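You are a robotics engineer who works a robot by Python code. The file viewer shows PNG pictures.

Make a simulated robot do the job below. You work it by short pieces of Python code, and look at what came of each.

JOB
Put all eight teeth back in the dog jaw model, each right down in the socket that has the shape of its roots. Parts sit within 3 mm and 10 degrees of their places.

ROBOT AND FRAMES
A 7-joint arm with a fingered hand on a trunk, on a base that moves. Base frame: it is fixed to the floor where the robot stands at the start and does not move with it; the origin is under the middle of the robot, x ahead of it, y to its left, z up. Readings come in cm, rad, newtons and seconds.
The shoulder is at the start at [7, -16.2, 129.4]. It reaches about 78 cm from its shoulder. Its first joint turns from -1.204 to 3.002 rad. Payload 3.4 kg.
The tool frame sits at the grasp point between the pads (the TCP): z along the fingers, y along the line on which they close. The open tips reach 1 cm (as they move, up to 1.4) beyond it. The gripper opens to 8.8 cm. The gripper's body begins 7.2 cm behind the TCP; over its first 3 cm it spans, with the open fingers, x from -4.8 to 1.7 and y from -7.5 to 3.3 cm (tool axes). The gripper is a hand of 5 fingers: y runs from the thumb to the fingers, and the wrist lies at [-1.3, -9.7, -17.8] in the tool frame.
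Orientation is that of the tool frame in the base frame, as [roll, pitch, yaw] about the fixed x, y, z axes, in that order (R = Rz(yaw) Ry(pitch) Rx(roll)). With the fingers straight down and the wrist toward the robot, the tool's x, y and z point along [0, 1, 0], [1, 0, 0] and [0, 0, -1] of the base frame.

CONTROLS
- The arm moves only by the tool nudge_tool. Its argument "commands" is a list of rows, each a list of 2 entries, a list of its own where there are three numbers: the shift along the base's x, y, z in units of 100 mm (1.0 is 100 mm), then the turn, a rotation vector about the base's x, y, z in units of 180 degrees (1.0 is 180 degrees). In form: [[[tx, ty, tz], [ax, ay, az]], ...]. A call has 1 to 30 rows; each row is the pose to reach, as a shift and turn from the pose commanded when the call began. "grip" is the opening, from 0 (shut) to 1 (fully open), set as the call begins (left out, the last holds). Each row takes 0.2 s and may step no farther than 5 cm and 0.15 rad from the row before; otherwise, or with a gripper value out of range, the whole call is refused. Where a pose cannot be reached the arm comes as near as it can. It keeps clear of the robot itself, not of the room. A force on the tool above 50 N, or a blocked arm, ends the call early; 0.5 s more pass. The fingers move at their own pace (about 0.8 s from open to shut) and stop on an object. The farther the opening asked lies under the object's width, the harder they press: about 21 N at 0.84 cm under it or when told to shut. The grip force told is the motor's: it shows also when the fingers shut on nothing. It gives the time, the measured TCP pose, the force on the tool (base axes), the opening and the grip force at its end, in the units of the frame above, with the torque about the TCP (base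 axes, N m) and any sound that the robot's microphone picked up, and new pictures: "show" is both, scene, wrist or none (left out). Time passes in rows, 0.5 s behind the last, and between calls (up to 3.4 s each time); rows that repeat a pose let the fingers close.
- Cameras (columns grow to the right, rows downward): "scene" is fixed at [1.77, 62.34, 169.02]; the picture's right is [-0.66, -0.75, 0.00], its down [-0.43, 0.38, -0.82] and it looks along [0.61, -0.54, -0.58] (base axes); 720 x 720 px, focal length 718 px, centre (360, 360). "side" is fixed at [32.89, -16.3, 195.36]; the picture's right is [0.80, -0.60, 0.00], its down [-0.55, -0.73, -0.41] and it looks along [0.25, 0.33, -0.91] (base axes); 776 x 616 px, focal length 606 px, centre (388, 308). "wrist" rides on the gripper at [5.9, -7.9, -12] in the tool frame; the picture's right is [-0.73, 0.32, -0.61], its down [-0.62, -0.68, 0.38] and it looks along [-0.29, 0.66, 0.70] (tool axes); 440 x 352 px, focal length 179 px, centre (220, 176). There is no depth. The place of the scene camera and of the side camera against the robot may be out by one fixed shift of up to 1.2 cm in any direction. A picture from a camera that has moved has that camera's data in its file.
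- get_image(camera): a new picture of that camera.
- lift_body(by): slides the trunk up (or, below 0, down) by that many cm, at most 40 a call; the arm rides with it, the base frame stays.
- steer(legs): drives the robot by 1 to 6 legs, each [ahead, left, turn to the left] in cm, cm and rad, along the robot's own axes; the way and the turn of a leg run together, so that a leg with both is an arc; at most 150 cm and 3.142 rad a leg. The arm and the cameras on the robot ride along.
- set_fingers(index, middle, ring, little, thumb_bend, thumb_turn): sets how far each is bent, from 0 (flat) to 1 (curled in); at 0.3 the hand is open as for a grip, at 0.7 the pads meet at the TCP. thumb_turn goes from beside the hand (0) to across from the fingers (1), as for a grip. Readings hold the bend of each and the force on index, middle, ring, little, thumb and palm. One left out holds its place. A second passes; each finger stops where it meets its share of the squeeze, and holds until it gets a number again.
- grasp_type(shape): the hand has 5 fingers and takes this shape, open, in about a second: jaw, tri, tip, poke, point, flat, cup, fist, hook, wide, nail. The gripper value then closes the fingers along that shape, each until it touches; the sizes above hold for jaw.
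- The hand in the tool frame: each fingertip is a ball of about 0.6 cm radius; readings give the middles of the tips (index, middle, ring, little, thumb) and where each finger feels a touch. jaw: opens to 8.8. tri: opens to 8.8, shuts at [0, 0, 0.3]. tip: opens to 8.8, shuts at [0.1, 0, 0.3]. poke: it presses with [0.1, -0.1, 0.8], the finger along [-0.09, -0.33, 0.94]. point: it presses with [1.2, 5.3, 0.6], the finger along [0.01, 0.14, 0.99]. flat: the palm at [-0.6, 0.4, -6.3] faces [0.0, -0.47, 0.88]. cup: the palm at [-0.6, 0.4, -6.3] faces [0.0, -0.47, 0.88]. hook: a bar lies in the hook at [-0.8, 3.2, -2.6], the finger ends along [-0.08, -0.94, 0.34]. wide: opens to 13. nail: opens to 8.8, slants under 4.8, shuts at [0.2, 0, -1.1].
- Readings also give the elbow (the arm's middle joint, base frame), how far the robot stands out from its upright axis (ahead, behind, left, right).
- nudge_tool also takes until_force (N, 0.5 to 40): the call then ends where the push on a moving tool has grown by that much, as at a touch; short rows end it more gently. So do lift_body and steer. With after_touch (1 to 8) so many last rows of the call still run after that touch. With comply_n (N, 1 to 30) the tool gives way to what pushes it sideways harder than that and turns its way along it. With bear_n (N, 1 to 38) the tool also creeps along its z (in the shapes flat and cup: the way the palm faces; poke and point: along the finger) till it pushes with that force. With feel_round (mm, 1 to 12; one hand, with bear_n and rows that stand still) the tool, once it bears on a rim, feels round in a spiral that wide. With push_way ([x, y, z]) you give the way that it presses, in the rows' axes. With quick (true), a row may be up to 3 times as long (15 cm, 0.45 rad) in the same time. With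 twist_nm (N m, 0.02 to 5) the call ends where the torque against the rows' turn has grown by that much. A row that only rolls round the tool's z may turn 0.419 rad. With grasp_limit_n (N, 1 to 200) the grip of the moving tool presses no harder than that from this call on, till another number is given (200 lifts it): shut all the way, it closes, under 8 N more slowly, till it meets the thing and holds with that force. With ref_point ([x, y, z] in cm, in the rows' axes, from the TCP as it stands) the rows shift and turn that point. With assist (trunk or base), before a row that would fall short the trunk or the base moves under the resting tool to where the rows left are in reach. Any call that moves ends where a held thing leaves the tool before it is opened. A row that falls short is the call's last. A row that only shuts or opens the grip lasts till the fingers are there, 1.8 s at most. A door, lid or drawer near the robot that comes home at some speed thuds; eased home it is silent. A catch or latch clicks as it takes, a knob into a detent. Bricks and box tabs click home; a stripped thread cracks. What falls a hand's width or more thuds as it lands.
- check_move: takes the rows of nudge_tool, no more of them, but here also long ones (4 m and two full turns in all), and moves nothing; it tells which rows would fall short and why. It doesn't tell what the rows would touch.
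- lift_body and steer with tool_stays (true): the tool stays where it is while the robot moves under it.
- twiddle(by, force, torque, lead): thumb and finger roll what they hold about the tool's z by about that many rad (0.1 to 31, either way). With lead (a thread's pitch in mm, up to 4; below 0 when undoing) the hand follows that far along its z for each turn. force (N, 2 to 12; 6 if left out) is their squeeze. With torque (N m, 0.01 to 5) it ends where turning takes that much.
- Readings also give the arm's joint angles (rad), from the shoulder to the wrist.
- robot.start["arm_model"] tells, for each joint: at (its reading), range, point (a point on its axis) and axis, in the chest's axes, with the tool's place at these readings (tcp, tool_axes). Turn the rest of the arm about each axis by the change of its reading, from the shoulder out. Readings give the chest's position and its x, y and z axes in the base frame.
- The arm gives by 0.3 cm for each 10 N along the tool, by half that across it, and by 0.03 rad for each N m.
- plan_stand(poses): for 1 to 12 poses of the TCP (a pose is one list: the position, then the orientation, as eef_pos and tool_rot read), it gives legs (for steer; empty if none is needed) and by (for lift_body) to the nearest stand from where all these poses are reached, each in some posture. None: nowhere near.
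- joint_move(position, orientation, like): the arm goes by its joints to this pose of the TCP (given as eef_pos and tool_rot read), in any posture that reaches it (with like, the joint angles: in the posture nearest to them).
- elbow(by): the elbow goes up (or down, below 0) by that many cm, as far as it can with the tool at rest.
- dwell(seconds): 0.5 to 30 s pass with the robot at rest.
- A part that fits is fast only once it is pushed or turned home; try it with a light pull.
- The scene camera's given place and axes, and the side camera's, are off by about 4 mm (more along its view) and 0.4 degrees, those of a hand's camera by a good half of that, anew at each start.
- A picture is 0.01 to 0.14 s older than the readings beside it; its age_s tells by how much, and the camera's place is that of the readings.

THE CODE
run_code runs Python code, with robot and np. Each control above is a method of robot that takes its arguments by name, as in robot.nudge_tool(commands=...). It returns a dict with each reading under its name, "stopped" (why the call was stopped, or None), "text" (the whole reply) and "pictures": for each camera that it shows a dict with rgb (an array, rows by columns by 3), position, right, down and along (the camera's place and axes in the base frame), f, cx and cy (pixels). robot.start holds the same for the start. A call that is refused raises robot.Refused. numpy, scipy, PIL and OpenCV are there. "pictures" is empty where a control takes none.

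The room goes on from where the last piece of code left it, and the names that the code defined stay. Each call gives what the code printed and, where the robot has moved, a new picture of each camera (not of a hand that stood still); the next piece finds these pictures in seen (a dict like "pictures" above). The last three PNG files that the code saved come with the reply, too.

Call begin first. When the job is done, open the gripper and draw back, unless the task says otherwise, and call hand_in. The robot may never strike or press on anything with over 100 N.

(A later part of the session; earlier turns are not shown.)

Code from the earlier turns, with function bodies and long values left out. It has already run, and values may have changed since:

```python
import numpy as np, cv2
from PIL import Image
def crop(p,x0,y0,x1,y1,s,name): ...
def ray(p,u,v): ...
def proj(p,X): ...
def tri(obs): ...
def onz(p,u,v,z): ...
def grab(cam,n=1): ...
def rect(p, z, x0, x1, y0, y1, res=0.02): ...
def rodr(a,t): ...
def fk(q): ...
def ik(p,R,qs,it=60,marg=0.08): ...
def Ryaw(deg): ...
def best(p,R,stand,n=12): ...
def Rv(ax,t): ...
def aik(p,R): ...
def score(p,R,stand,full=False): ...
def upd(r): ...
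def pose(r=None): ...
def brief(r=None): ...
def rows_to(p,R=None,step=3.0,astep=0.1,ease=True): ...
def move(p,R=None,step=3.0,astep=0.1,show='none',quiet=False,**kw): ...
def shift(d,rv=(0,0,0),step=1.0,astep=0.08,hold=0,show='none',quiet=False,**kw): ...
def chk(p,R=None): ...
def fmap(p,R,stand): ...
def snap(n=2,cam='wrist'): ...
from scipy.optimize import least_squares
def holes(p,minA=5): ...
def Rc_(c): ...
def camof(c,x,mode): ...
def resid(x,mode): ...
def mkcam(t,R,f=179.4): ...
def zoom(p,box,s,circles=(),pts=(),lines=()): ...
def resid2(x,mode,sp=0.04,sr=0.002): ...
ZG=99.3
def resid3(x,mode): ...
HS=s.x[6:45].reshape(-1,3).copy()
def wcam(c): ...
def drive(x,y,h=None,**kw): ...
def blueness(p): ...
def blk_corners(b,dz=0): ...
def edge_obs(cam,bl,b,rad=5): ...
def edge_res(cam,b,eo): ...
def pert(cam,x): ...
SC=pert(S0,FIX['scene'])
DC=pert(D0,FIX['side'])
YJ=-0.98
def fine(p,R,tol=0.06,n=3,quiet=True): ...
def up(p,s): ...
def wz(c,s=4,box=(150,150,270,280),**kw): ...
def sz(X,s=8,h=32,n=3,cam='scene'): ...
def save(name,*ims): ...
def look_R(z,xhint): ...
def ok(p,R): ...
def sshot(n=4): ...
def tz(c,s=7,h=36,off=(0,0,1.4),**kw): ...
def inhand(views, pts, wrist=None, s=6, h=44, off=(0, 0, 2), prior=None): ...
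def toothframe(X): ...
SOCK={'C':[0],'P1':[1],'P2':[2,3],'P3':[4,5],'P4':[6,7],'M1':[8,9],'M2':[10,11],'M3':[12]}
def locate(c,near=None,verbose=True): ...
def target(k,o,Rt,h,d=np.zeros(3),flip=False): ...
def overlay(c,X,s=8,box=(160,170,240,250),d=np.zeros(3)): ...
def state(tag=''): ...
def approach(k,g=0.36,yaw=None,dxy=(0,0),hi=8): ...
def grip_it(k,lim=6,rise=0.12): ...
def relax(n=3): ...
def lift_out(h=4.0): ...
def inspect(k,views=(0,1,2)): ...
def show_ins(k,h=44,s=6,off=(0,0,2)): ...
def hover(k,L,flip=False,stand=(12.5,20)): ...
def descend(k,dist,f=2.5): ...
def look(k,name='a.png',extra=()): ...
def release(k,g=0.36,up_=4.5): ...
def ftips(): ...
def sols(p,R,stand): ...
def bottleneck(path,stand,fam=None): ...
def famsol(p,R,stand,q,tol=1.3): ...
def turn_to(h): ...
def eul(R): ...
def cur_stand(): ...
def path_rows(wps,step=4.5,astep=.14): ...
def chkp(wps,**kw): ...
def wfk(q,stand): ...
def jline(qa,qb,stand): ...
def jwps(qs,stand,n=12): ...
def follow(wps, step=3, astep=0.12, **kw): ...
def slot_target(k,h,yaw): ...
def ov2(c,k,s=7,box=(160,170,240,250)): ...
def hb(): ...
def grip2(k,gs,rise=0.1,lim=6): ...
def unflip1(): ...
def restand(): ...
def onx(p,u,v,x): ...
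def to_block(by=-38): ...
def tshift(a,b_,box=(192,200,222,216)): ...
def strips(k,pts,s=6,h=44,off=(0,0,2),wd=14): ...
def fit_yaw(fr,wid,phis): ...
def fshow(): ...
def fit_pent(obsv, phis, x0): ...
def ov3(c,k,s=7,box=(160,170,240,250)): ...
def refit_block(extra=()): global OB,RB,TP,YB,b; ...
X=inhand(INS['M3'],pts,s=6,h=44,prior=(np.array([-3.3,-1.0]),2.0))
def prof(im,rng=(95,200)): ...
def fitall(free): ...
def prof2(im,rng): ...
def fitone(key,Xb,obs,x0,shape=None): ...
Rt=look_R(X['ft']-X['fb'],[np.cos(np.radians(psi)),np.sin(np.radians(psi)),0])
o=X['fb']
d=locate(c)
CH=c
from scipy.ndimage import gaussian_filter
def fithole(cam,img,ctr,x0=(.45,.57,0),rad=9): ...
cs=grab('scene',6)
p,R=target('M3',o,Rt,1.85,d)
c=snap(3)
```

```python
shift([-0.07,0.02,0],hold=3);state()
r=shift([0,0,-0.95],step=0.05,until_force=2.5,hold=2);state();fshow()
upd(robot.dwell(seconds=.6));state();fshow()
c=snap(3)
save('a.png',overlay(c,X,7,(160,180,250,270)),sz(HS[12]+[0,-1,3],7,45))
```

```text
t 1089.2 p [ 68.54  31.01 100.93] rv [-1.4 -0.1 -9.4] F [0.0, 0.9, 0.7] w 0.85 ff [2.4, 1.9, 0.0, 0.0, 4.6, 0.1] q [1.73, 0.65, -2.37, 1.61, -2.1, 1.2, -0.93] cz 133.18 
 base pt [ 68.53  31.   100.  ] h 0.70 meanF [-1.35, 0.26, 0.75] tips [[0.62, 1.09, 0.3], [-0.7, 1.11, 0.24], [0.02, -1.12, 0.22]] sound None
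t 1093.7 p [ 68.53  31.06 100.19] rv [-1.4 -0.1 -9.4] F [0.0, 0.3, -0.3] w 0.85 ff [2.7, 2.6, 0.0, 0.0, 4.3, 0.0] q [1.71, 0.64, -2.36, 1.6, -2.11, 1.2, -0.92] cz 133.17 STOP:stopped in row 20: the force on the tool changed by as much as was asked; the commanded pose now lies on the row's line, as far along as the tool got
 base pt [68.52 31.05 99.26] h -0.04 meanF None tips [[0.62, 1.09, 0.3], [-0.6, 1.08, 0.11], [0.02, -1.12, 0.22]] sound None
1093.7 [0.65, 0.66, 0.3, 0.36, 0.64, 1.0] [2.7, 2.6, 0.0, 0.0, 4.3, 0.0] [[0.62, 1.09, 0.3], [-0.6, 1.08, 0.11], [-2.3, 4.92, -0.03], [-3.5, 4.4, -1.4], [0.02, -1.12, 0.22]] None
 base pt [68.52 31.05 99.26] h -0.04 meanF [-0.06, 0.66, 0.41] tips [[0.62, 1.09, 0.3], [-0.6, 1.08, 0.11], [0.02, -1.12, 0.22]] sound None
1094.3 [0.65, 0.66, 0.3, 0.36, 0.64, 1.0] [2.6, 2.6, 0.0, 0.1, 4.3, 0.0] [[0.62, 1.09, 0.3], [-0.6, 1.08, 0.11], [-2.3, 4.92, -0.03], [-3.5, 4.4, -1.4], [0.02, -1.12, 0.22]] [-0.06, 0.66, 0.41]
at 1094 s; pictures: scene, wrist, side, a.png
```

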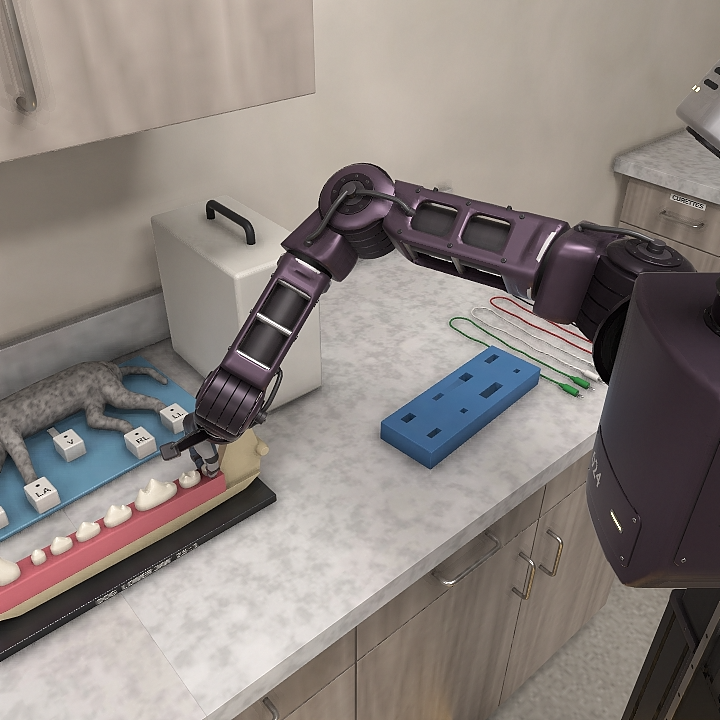

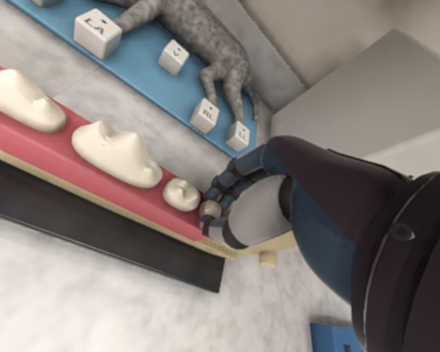

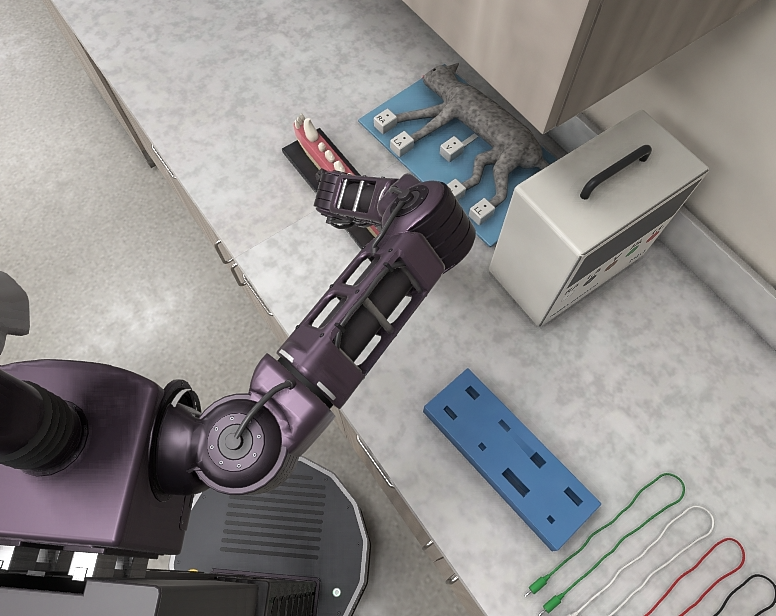

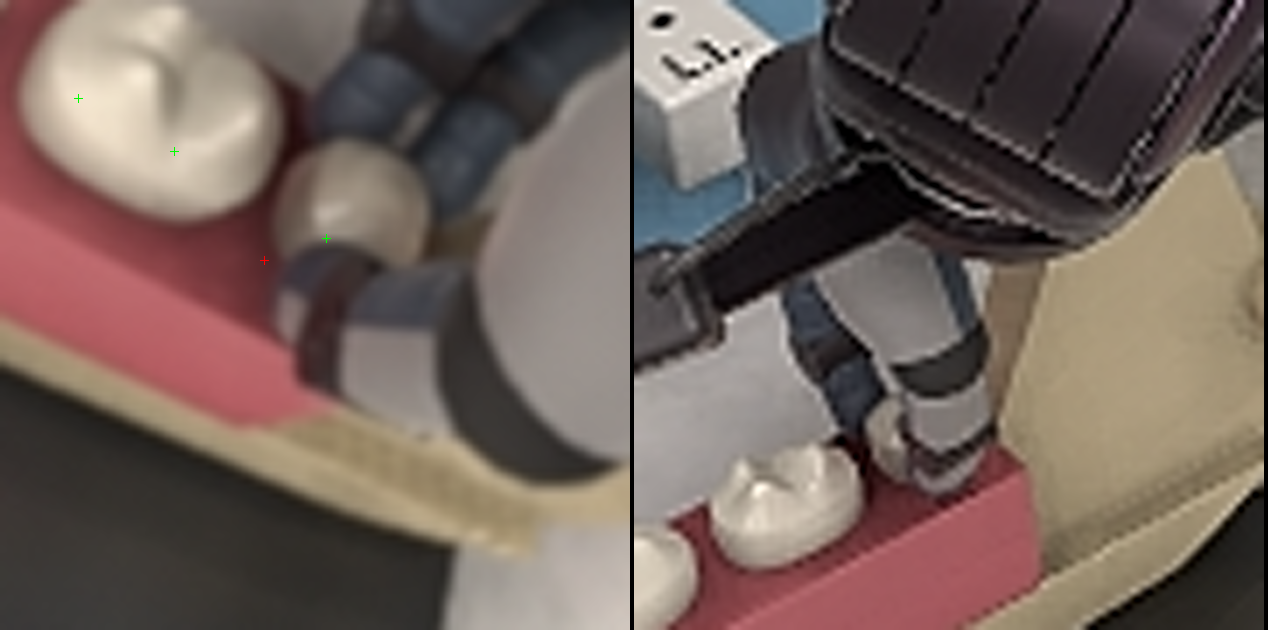

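```python
shift([0,0,0.05],hold=2)
upd(robot.set_fingers(index=0.55,middle=0.55,thumb_bend=0.55));fshow()
upd(robot.dwell(seconds=.6));fshow()
r=shift([0,0,2.0],step=0.15,until_force=3);fshow()
if not r['stopped']:
    shift([0,0,2.5],step=0.5)
c=snap(3)
save('a.png',wz(c,7,(140,180,230,270)),sz(HS[12]+[0,0,1.5],10,30))
```

```text
t 1094.9 p [ 68.53  31.06 100.19] rv [-1.4 -0.1 -9.4] F [0.8, 0.9, 0.6] w 0.85 ff [2.6, 2.6, 0.0, 0.1, 4.3, 0.0] q [1.71, 0.64, -2.36, 1.6, -2.11, 1.2, -0.92] cz 133.18 
1096.0 [0.55, 0.55, 0.3, 0.3, 0.53, 1.0] [0.0, 0.0, 0.1, 0.0, 0.1, 0.1] [[0.52, 2.2, 0.32], [-0.86, 2.3, 0.28], [-2.3, 4.92, -0.03], [-3.54, 4.77, -1.62], [-0.17, -2.37, 0.18]] [0.01, 0.0, 0.06]
1096.6 [0.55, 0.55, 0.3, 0.3, 0.53, 1.0] [0.0, 0.1, 0.1, 0.1, 0.0, 0.0] [[0.52, 2.2, 0.32], [-0.9, 2.21, 0.39], [-2.3, 4.92, -0.03], [-3.54, 4.77, -1.62], [-0.17, -2.37, 0.18]] [0.11, 0.04, -0.06]
t 1099.8 p [ 68.47  31.09 102.15] rv [-1.3 -0.1 -9.4] F [0.1, -0.1, -0.3] w 3.12 ff [0.0, 0.0, 0.0, 0.0, 0.1, 0.1] q [1.75, 0.65, -2.35, 1.63, -2.08, 1.23, -0.94] cz 133.18 
1099.8 [0.55, 0.55, 0.3, 0.3, 0.53, 1.0] [0.0, 0.0, 0.0, 0.0, 0.1, 0.1] [[0.52, 2.2, 0.32], [-0.9, 2.21, 0.39], [-2.3, 4.92, -0.03], [-3.54, 4.77, -1.62], [-0.17, -2.37, 0.18]] None
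t 1101.2 p [ 68.48  30.94 104.58] rv [-1.4 -0.1 -9.4] F [-0.5, -0.5, 0.3] w 3.12 ff [0.1, 0.0, 0.0, 0.1, 0.0, 0.1] q [1.82, 0.68, -2.34, 1.67, -2.05, 1.26, -0.97] cz 133.18
at 1101 s; pictures: scene, wrist, side, a.png
```

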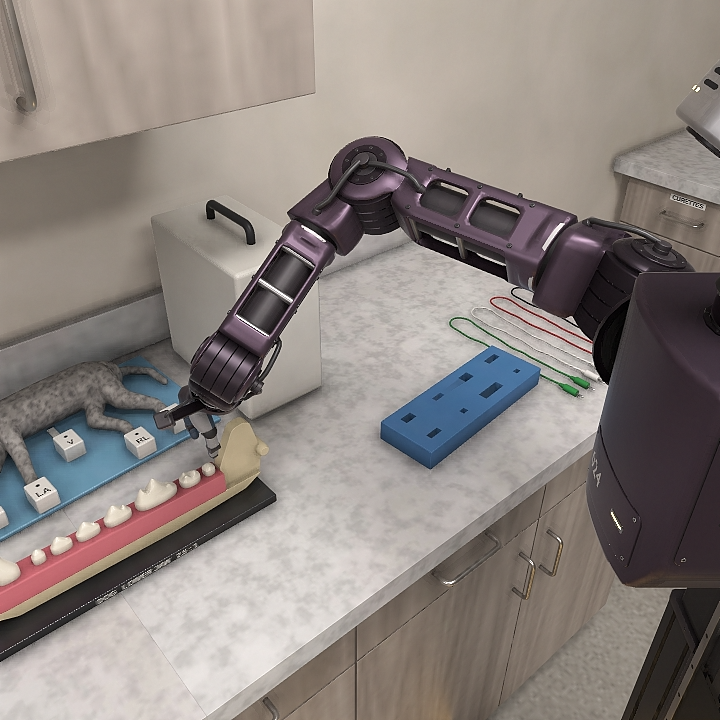

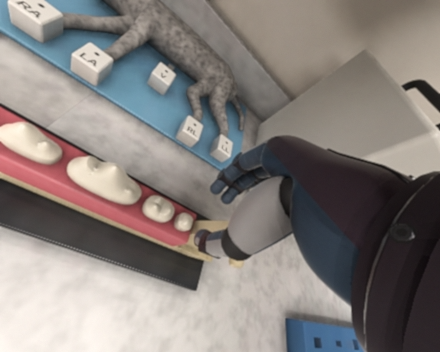

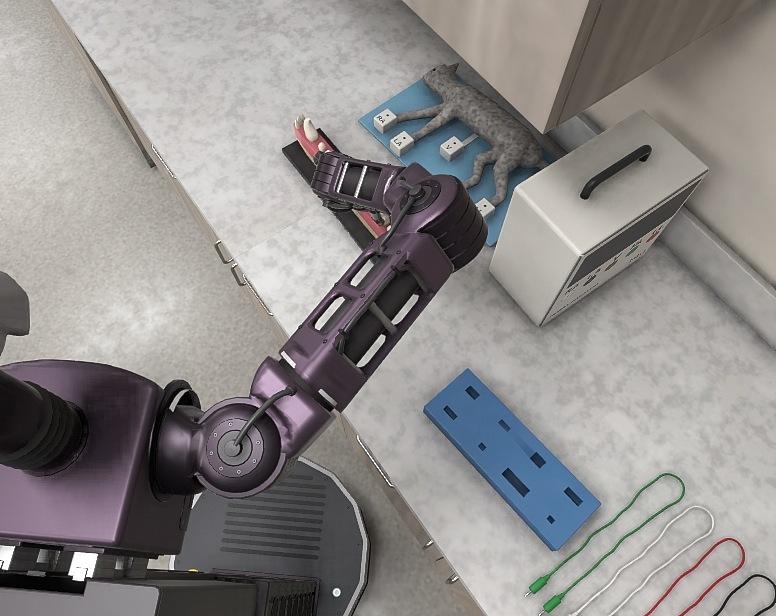

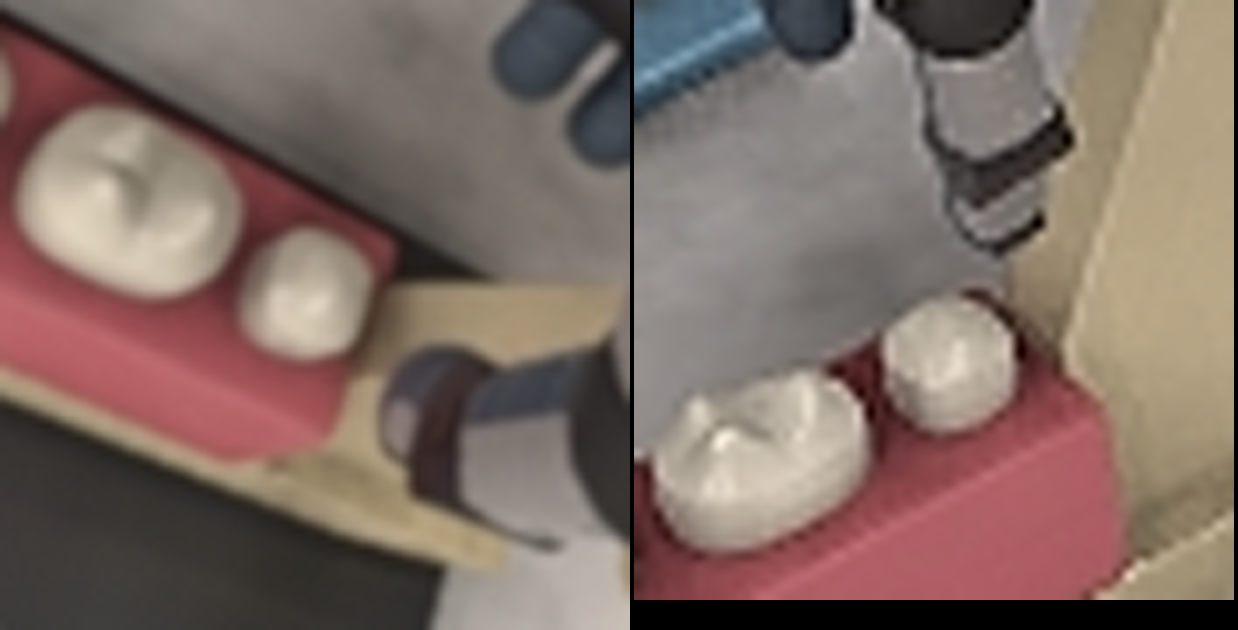

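```python
p=pose()[0];move([p[0],p[1],112],None,step=1.0,until_force=4)
move([60,36,112],Ryaw(0),step=2)
upd(robot.grasp_type(shape='tri'));shift([0,0,0],grip=0.4,hold=4,quiet=True)
drive(9,12)
shots=[]
for y in (36,46):
    pt=np.array([59.0,y,101.0])
    good,t=ok(pt,Ryaw(0))
    if not good: print(t);continue
    move(pt,Ryaw(0),step=1.5,until_force=5);upd(robot.dwell(seconds=.5));shots.append(snap(4))
def side_rect(c,s=36):
    cam=wcam(c);ys=np.arange(63,27,-1/s);zs=np.arange(106,96.5,-1/s)
    G=np.array([[[68.75+ (y-44)*0.0171-0.7,y,z] for y in ys[[0,-1]]] for z in zs[[0,-1]]]).reshape(4,3)
    src=np.float32([proj(cam,g)-.5 for g in G]);dst=np.float32([[0,0],[len(ys)-1,0],[0,len(zs)-1],[len(ys)-1,len(zs)-1]])
    return cv2.warpPerspective(c['rgb'],cv2.getPerspectiveTransform(src,dst),(len(ys),len(zs)),flags=cv2.INTER_CUBIC)
Image.fromarray(np.vstack([side_rect(c) for c in shots])).save('a.png')
```

```text
t 1104.5 p [ 68.54  31.09 111.99] rv [-1.3 -0.1 -9.4] F [-0.1, 1.0, -0.2] w 3.12 ff [0.0, 0.0, 0.0, 0.0, 0.0, 0.1] q [1.98, 0.73, -2.3, 1.74, -1.95, 1.37, -1.08] cz 133.18 
t 1106.0 p [ 59.77  35.86 112.02] rv [-0.   0.3  0. ] F [1.3, -0.4, -0.2] w 3.12 ff [0.0, 0.1, 0.1, 0.1, 0.1, 0.0] q [2.05, 0.52, -2.37, 1.9, -1.9, 1.3, -0.9] cz 133.18 
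t 1110.5 p [ 56.64  39.01 112.12] rv [ 0.   0.3 -0.1] F [-0.3, 0.2, 0.5] w 3.55 ff [0.1, 0.1, 0.0, 0.1, 0.0, 0.0] q [2.05, 0.52, -2.37, 1.9, -1.9, 1.3, -0.9] cz 133.16 
   base [8.97, 11.95, 133.16] [8.52, 12.2, 0.847]
t 1115.6 p [ 58.9   36.26 101.23] rv [-0.1  0.3 -0.1] F [-0.2, 0.1, -0.3] w 3.55 ff [0.0, 0.0, 0.0, 0.0, 0.1, 0.0] q [1.77, 0.58, -2.41, 1.82, -2.19, 1.21, -0.79] cz 133.4 
t 1120.5 p [ 59.07  45.9  100.82] rv [ 0.  -0.2  0.1] F [-0.6, -0.2, 0.4] w 3.55 ff [0.0, 0.1, 0.1, 0.1, 0.0, 0.0] q [1.66, 0.33, -2.3, 1.41, -2.02, 1.18, -0.97] cz 133.4
at 1121 s; pictures: scene, wrist, side, a.png
```

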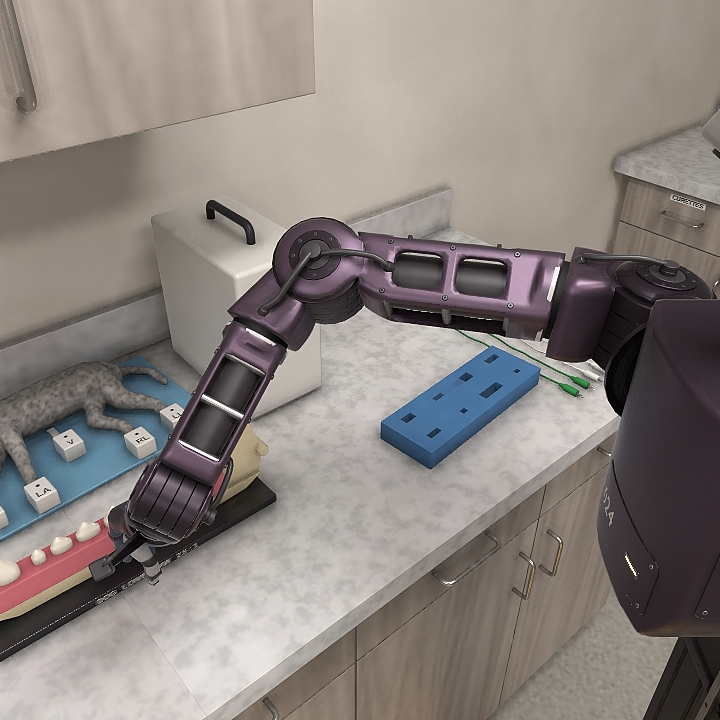

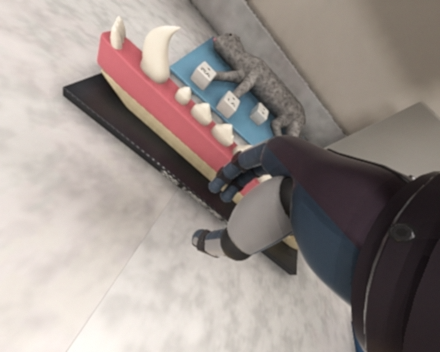

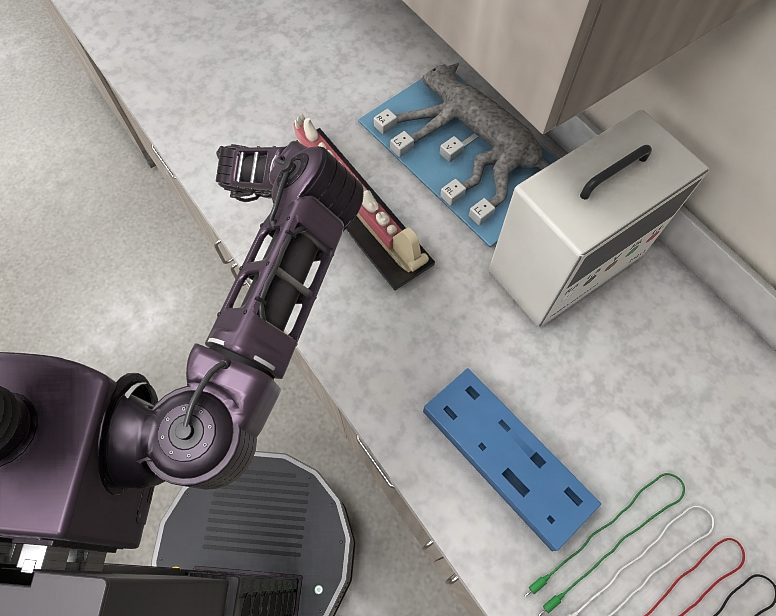

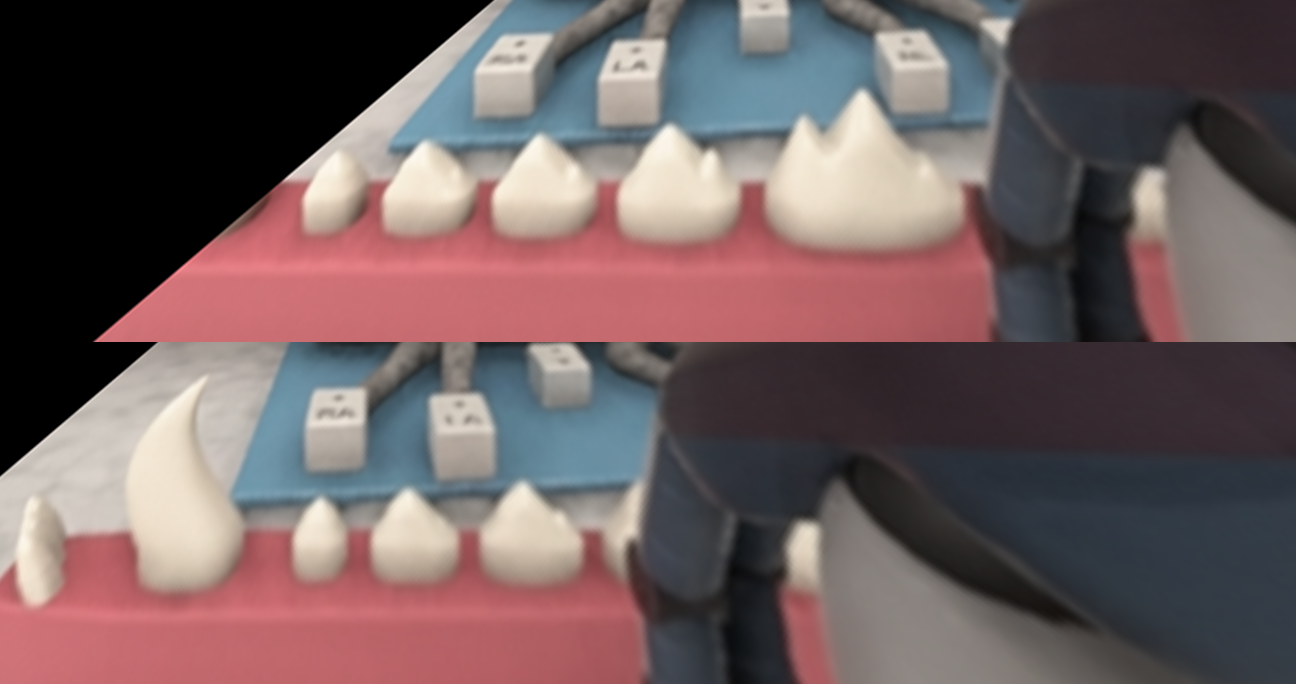

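```python
move([59,46,111],Ryaw(0),step=2,quiet=True)
tops=[]
for pt in ([73,47,110.5],[73,33,112.5]):
    good,t=ok(np.array(pt,float),Ryaw(0))
    if not good: print(pt,t[:200]);pt=[69,pt[1],pt[2]];good,t=ok(np.array(pt,float),Ryaw(0))
    if good: move(pt,Ryaw(0),step=1.5,until_force=5);upd(robot.dwell(seconds=.5));tops.append(snap(4))
move([58,27,112],Ryaw(0),step=2,quiet=True)
drive(7,2)
pt=np.array([59.0,25.5,101.5])
if ok(pt,Ryaw(0))[0]:
    move(pt,Ryaw(0),step=1.5,until_force=5);upd(robot.dwell(seconds=.5));shots.append(snap(4))
move([56,20,113],Ryaw(0),step=2)
def top_rect(cam,rgb,z=ZG+.4,s=36):
    ys=np.arange(63,27,-1/s);xs=np.arange(3,-3,-1/s)
    G=np.array([[[68.78+(y-44.5)*0.0171+x,y,z] for y in ys[[0,-1]]] for x in xs[[0,-1]]]).reshape(4,3)
    src=np.float32([proj(cam,g)-.5 for g in G]);dst=np.float32([[0,0],[len(ys)-1,0],[0,len(xs)-1],[len(ys)-1,len(xs)-1]])
    return cv2.warpPerspective(rgb,cv2.getPerspectiveTransform(src,dst),(len(ys),len(xs)),flags=cv2.INTER_CUBIC)
Image.fromarray(np.vstack([top_rect(wcam(c),c['rgb']) for c in tops]+[side_rect(shots[-1])])).save('a.png')
```

```text
t 1129.0 p [ 72.93  47.18 110.39] rv [-0.1  0.1 -0. ] F [0.5, -0.1, 0.3] w 3.55 ff [0.0, 0.1, 0.0, 0.1, 0.1, 0.0] q [1.68, 0.35, -2.17, 0.81, -1.77, 1.1, -1.68] cz 133.4 
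t 1135.6 p [ 73.03  32.8  112.84] rv [-0.1 -0.   0.1] F [0.2, 0.3, 0.7] w 3.55 ff [0.0, 0.0, 0.1, 0.0, 0.0, 0.0] q [1.91, 0.86, -2.22, 1.52, -2.01, 1.18, -1.48] cz 133.47 
t 1140.0 p [ 56.15  16.82 112.02] rv [ 0.2 -0.1  0.2] F [-0.3, -0.6, -0.4] w 3.55 ff [0.0, 0.0, 0.0, 0.0, 0.0, 0.1] q [2.15, 0.96, -2.43, 2.26, -2.13, 1.42, -0.96] cz 133.06 
   base [6.89, 1.92, 133.06] [6.53, 1.95, 0.848]
t 1146.2 p [ 58.94  25.82 101.49] rv [ 0.1 -0.1  0.1] F [0.5, 0.0, 0.0] w 3.55 ff [0.0, 0.0, 0.0, 0.0, 0.1, 0.1] q [1.78, 0.64, -2.39, 1.8, -2.19, 1.2, -0.88] cz 132.63 
t 1149.0 p [ 56.08  20.1  112.86] rv [-0.2  0.2 -0.2] F [-0.1, 0.4, -0.6] w 3.55 ff [0.0, 0.0, 0.0, 0.1, 0.0, 0.1] q [2.16, 0.84, -2.41, 2.17, -2.03, 1.39, -0.95] cz 132.76
at 1149 s; pictures: scene, wrist, side, a.png
```

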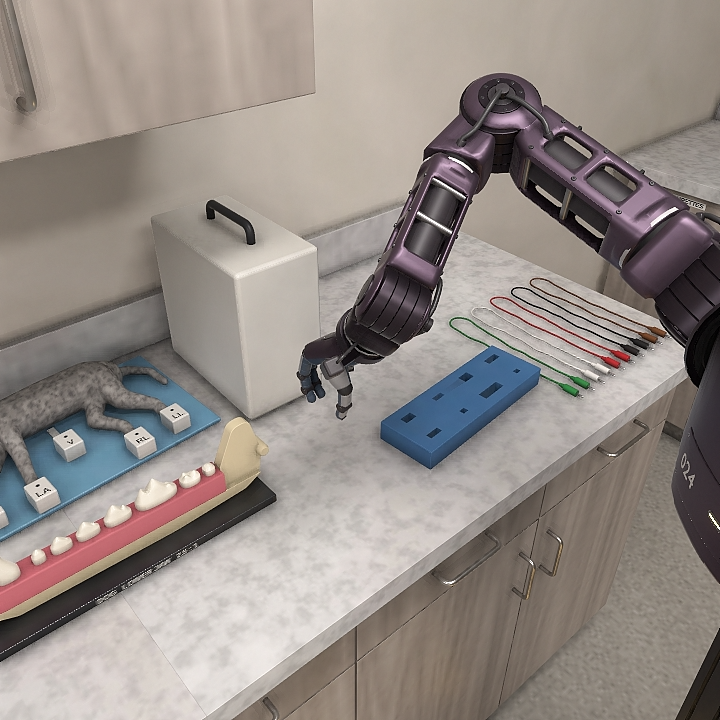

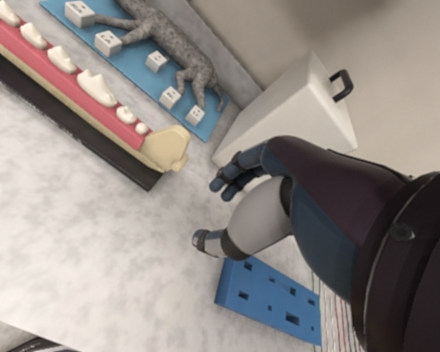

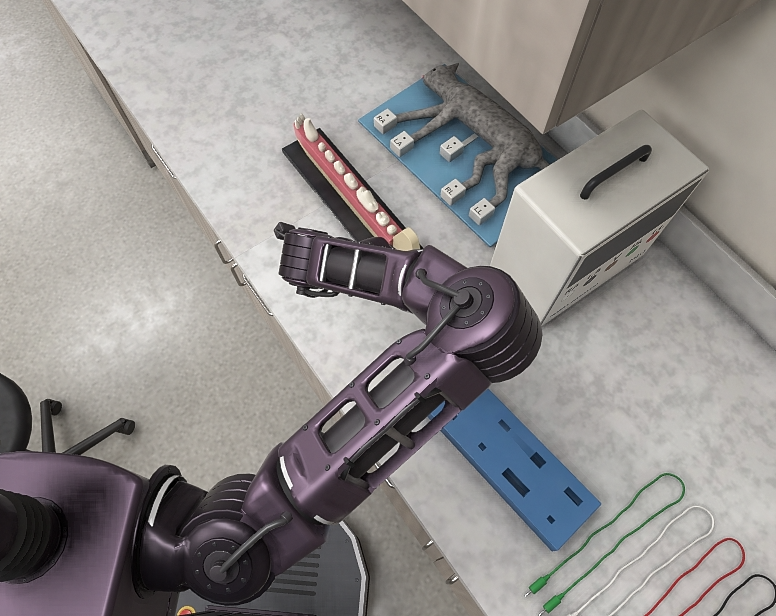

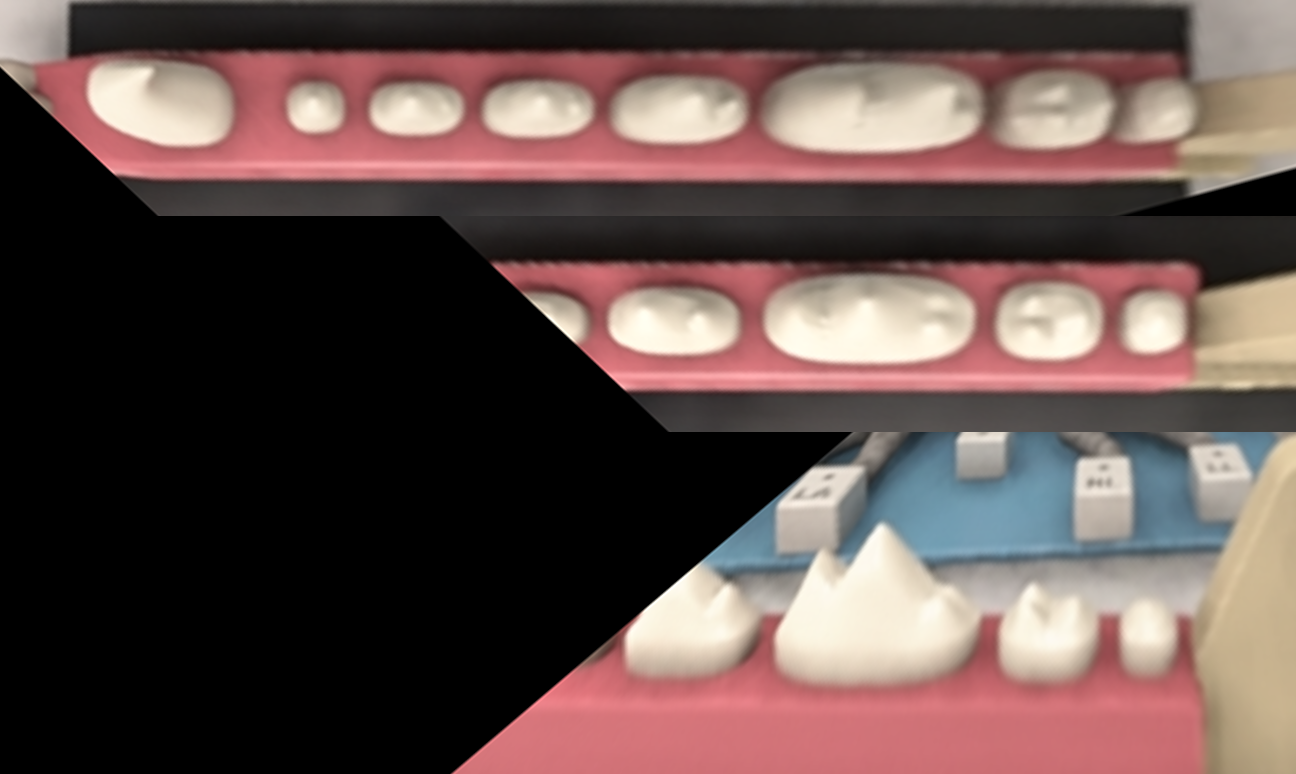

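```python
def crown_fit(c,k,x0):
    cam=wcam(c);ctr=HS[SOCK[k]].mean(0);s=100;n=300
    ax=np.array([np.cos(np.radians(90+YJ)),np.sin(np.radians(90+YJ)),0]);ay=np.array([-ax[1],ax[0],0])
    G=[ctr+[0,0,.35]+ax*a+ay*b_ for a,b_ in((1.5,-1.5),(-1.5,-1.5),(1.5,1.5),(-1.5,1.5))]
    H=cv2.getPerspectiveTransform(np.float32([proj(cam,g)-.5 for g in G]),np.float32([[0,0],[n,0],[0,n],[n,n]]))
    im=cv2.warpPerspective(c['f32'],H,(n,n),flags=cv2.INTER_CUBIC)
    t=im[...,1]/np.maximum(im[...,0],1);m=(t>0.74).astype(np.uint8)
    m=cv2.morphologyEx(m,cv2.MORPH_OPEN,np.ones((25,25),np.uint8))
    nn,lab=cv2.connectedComponents(m);m=(lab==lab[150,150]).astype(np.uint8)
    C=max(cv2.findContours(m,cv2.RETR_EXTERNAL,cv2.CHAIN_APPROX_NONE)[0],key=len)[:,0].astype(float)
    Q=(C-150)/s
    def f(x):
        a=np.radians(x[4]);q=(Q-x[:2])@np.array([[np.cos(a),-np.sin(a)],[np.sin(a),np.cos(a)]])
        return ((np.abs(q[:,0]/x[2])**x[5]+np.abs(q[:,1]/x[3])**x[5])**(1/x[5])-1)
    r=least_squares(f,[0,0,*x0,0,2.6],loss='soft_l1',f_scale=.02);print(k,'centre',r.x[:2].round(2),'half sizes',r.x[2:4].round(2),'turn deg %.1f'%r.x[4],'exp %.1f'%r.x[5])
    out=np.clip(im,0,255).astype(np.uint8).copy();cv2.polylines(out,[C.astype(np.int32)],True,(0,255,0),1);return cv2.resize(out,None,fx=1.6,fy=1.6)
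save('a.png',crown_fit(tops[0],'P1',(.8,.7)),crown_fit(tops[1],'M3',(.85,.8)))
```

```text
P1 centre [-0.06 -0.01] half sizes [0.79 0.7 ] turn deg 1.8 exp 2.5
M3 centre [ 0.15 -0.07] half sizes [0.99 0.87] turn deg -6.8 exp 2.4
at 1149 s; pictures: a.png
```

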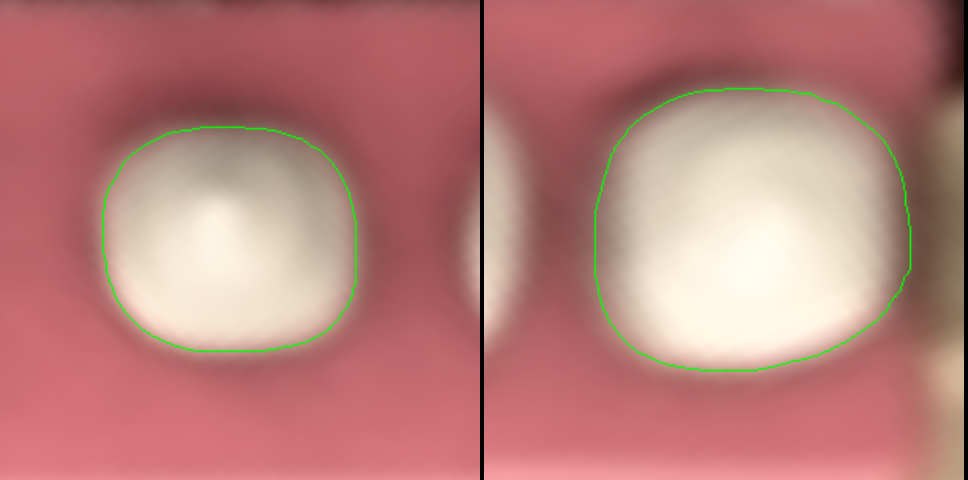

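```python
move([58,28,114],Ryaw(0),step=2,quiet=True)
drive(12.3,9)
tops2=[]
for pt in ([76.5,30,110],[76.45,28,110]):
    good,t=ok(np.array(pt,float),Ryaw(0))
    if not good: print(t[:300]);break
    if not tops2: move([pt[0],pt[1]+2,114],Ryaw(0),step=1.5,until_force=4,quiet=True)
    move(pt,Ryaw(0),step=1.0,until_force=4);upd(robot.dwell(seconds=.5));tops2.append(snap(6));print(wcam(tops2[-1])['position'])
move([76.5,30,114],Ryaw(0),step=1.5,quiet=True);move([64,34,114],Ryaw(0),step=2)
save('a.png',*[crown_fit(c,'M3',(.85,.8)) for c in tops2],crown_fit(tops2[0],'M2',(1.4,1.0)) if False else np.zeros((10,10,3),np.uint8))
```

```text
t 1152.2 p [ 63.44  35.15 113.92] rv [0.1 0.1 0. ] F [0.1, -0.5, -0.2] w 3.55 ff [0.0, 0.0, 0.0, 0.0, 0.0, 0.0] q [2.08, 0.62, -2.32, 1.85, -1.9, 1.32, -1.06] cz 132.67 
   base [12.33, 9.1, 132.67] [11.98, 9.39, 0.849]
t 1161.1 p [ 76.55  30.03 110.04] rv [0.1 0.1 0. ] F [-1.1, -0.9, 0.6] w 3.55 ff [0.0, 0.1, 0.1, 0.0, 0.0, 0.0] q [1.87, 0.85, -2.24, 1.51, -2.04, 1.14, -1.46] cz 132.79 
[ 68.89085031  35.60990923 121.86476811]
t 1162.8 p [ 76.44  27.83 110.01] rv [-0.1 -0.3  0.1] F [-0.3, 1.1, -0.1] w 3.55 ff [0.0, 0.0, 0.0, 0.1, 0.0, 0.0] q [1.9, 0.91, -2.25, 1.57, -2.07, 1.15, -1.45] cz 132.79 
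[ 68.7760772   33.53639927 121.72664915]
t 1166.5 p [ 63.89  33.85 113.92] rv [0.2 0.1 0.1] F [0.0, -0.1, 0.3] w 3.55 ff [0.0, 0.1, 0.0, 0.0, 0.0, 0.0] q [2.06, 0.68, -2.3, 1.88, -1.93, 1.35, -1.08] cz 132.6 
M3 centre [-0.02 -0.04] half sizes [0.91 0.86] turn deg 0.6 exp 2.6
M3 centre [ 0.07 -0.04] half sizes [0.88 0.86] turn deg 0.3 exp 2.6
at 1166 s; pictures: scene, wrist, side, a.png
```

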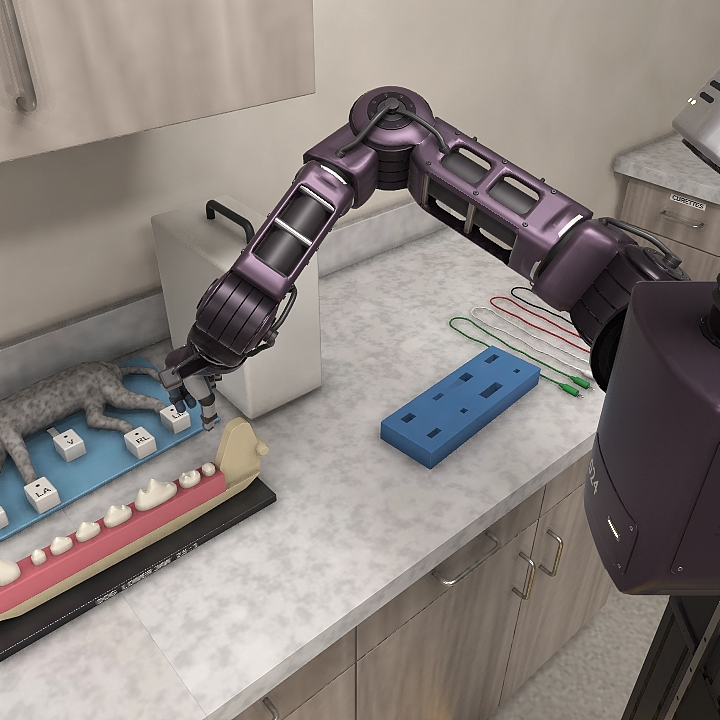

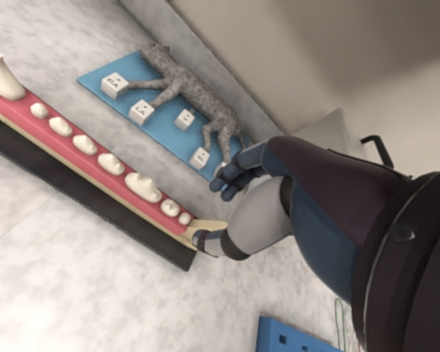

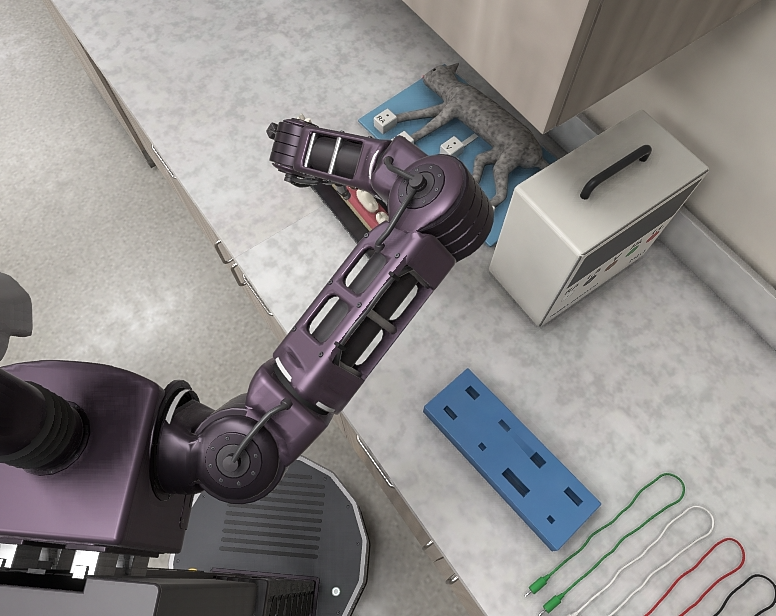

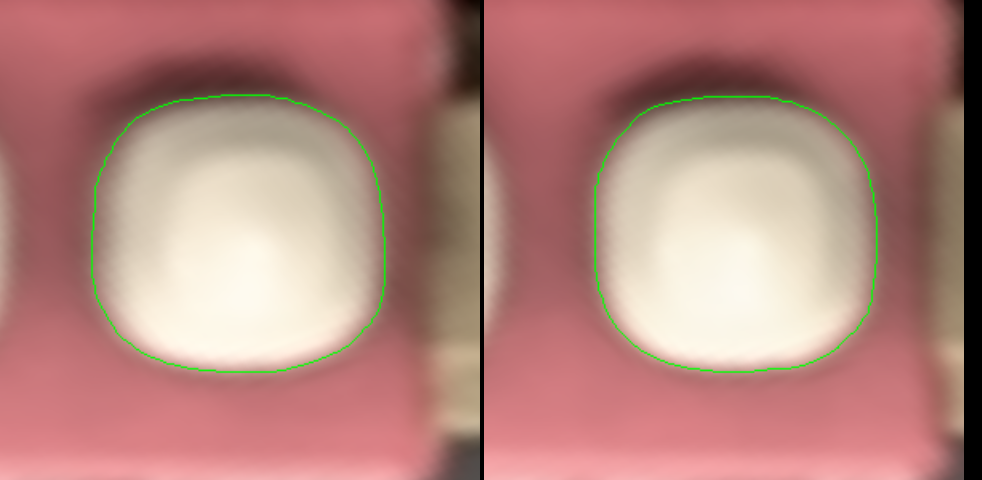

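```python
move([60,34,120],Ryaw(0),step=2,quiet=True)
shift([0,0,0],grip=1.0,hold=5,grasp_limit_n=200,quiet=True)
drive(-6,-14)
upd(robot.dwell(seconds=2))
cs=grab('scene',4);cd=grab('side',4)
save('a.png',zoom(cs,(0,400,290,640),4))
u,v=proj(DC,np.array([68.8,45,100])).astype(int)
save('b.png',zoom(cd,(u-90,v-95,u+100,v+110),4))
```

```text
t 1176.4 p [ 41.79  11.3  120.17] rv [-0.2 -0.1  0.3] F [-0.2, 0.0, -0.2] w 8.3 ff [0.1, 0.0, 0.0, 0.1, 0.0, 0.0] q [2.32, 0.56, -2.41, 1.97, -1.71, 1.32, -1.04] cz 132.79 
   base [-5.77, -13.88, 132.79] [-5.94, -13.81, 0.852]
at 1178 s; pictures: scene, wrist, side, a.png, b.png
```

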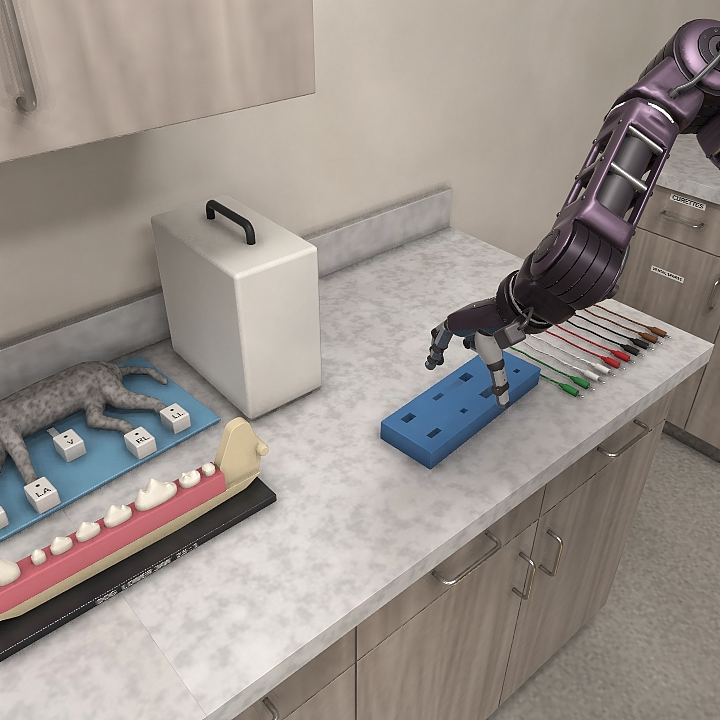

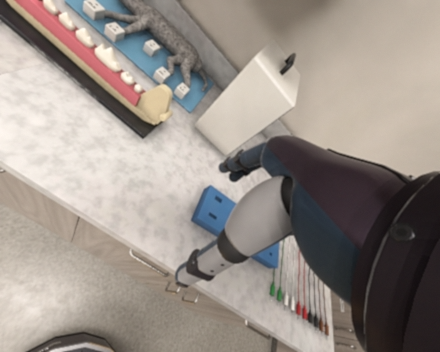

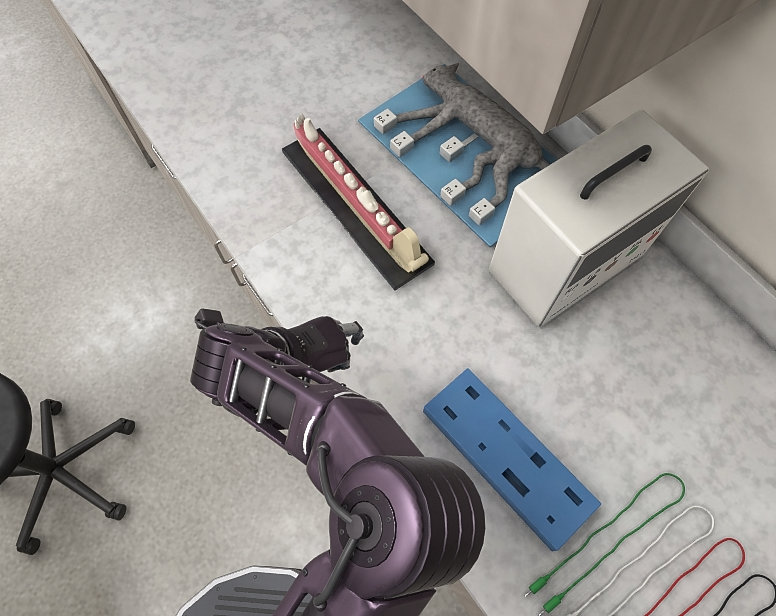

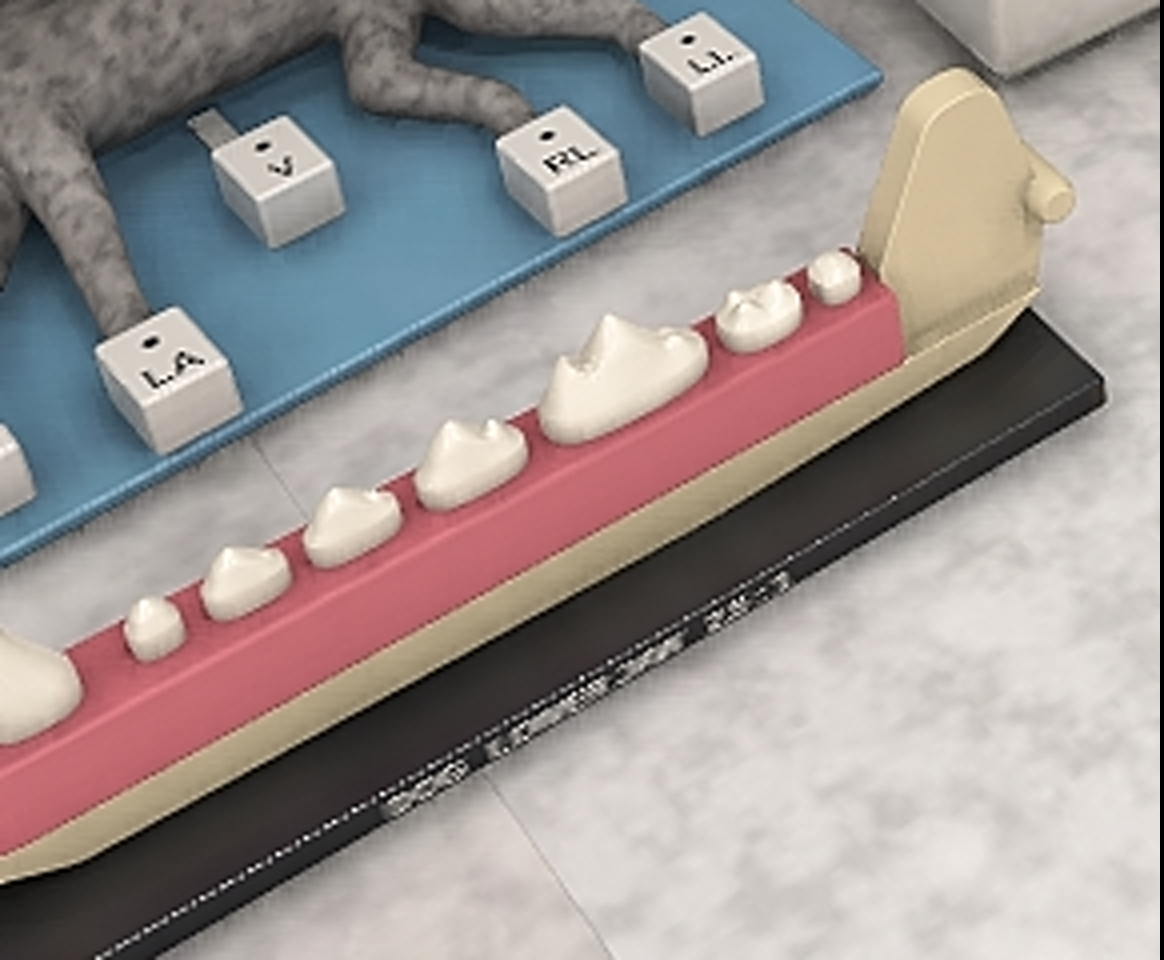

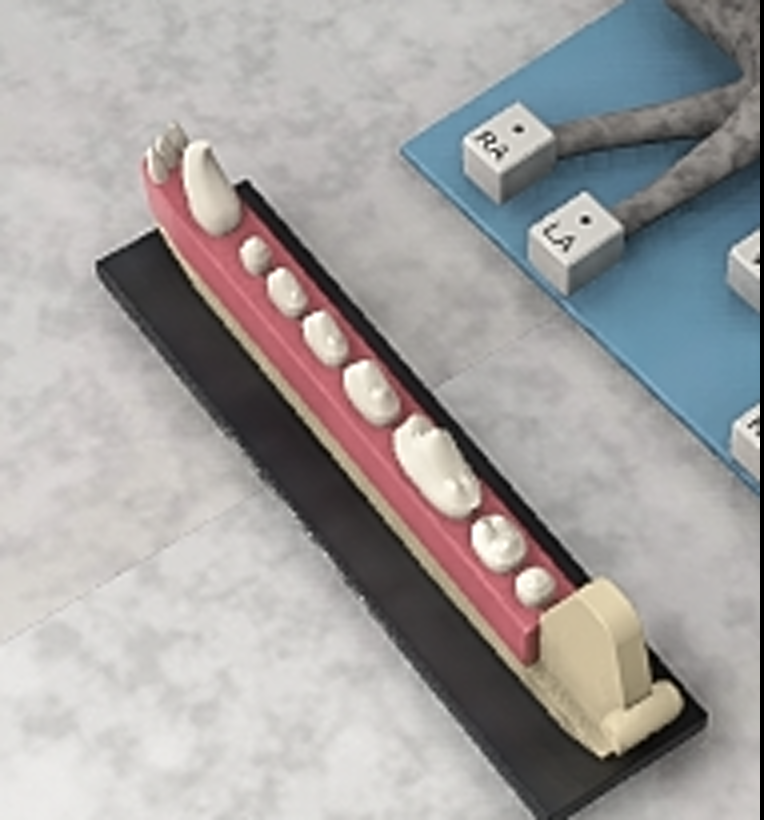

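Request:
hand_in()

```text
Handed in.
```

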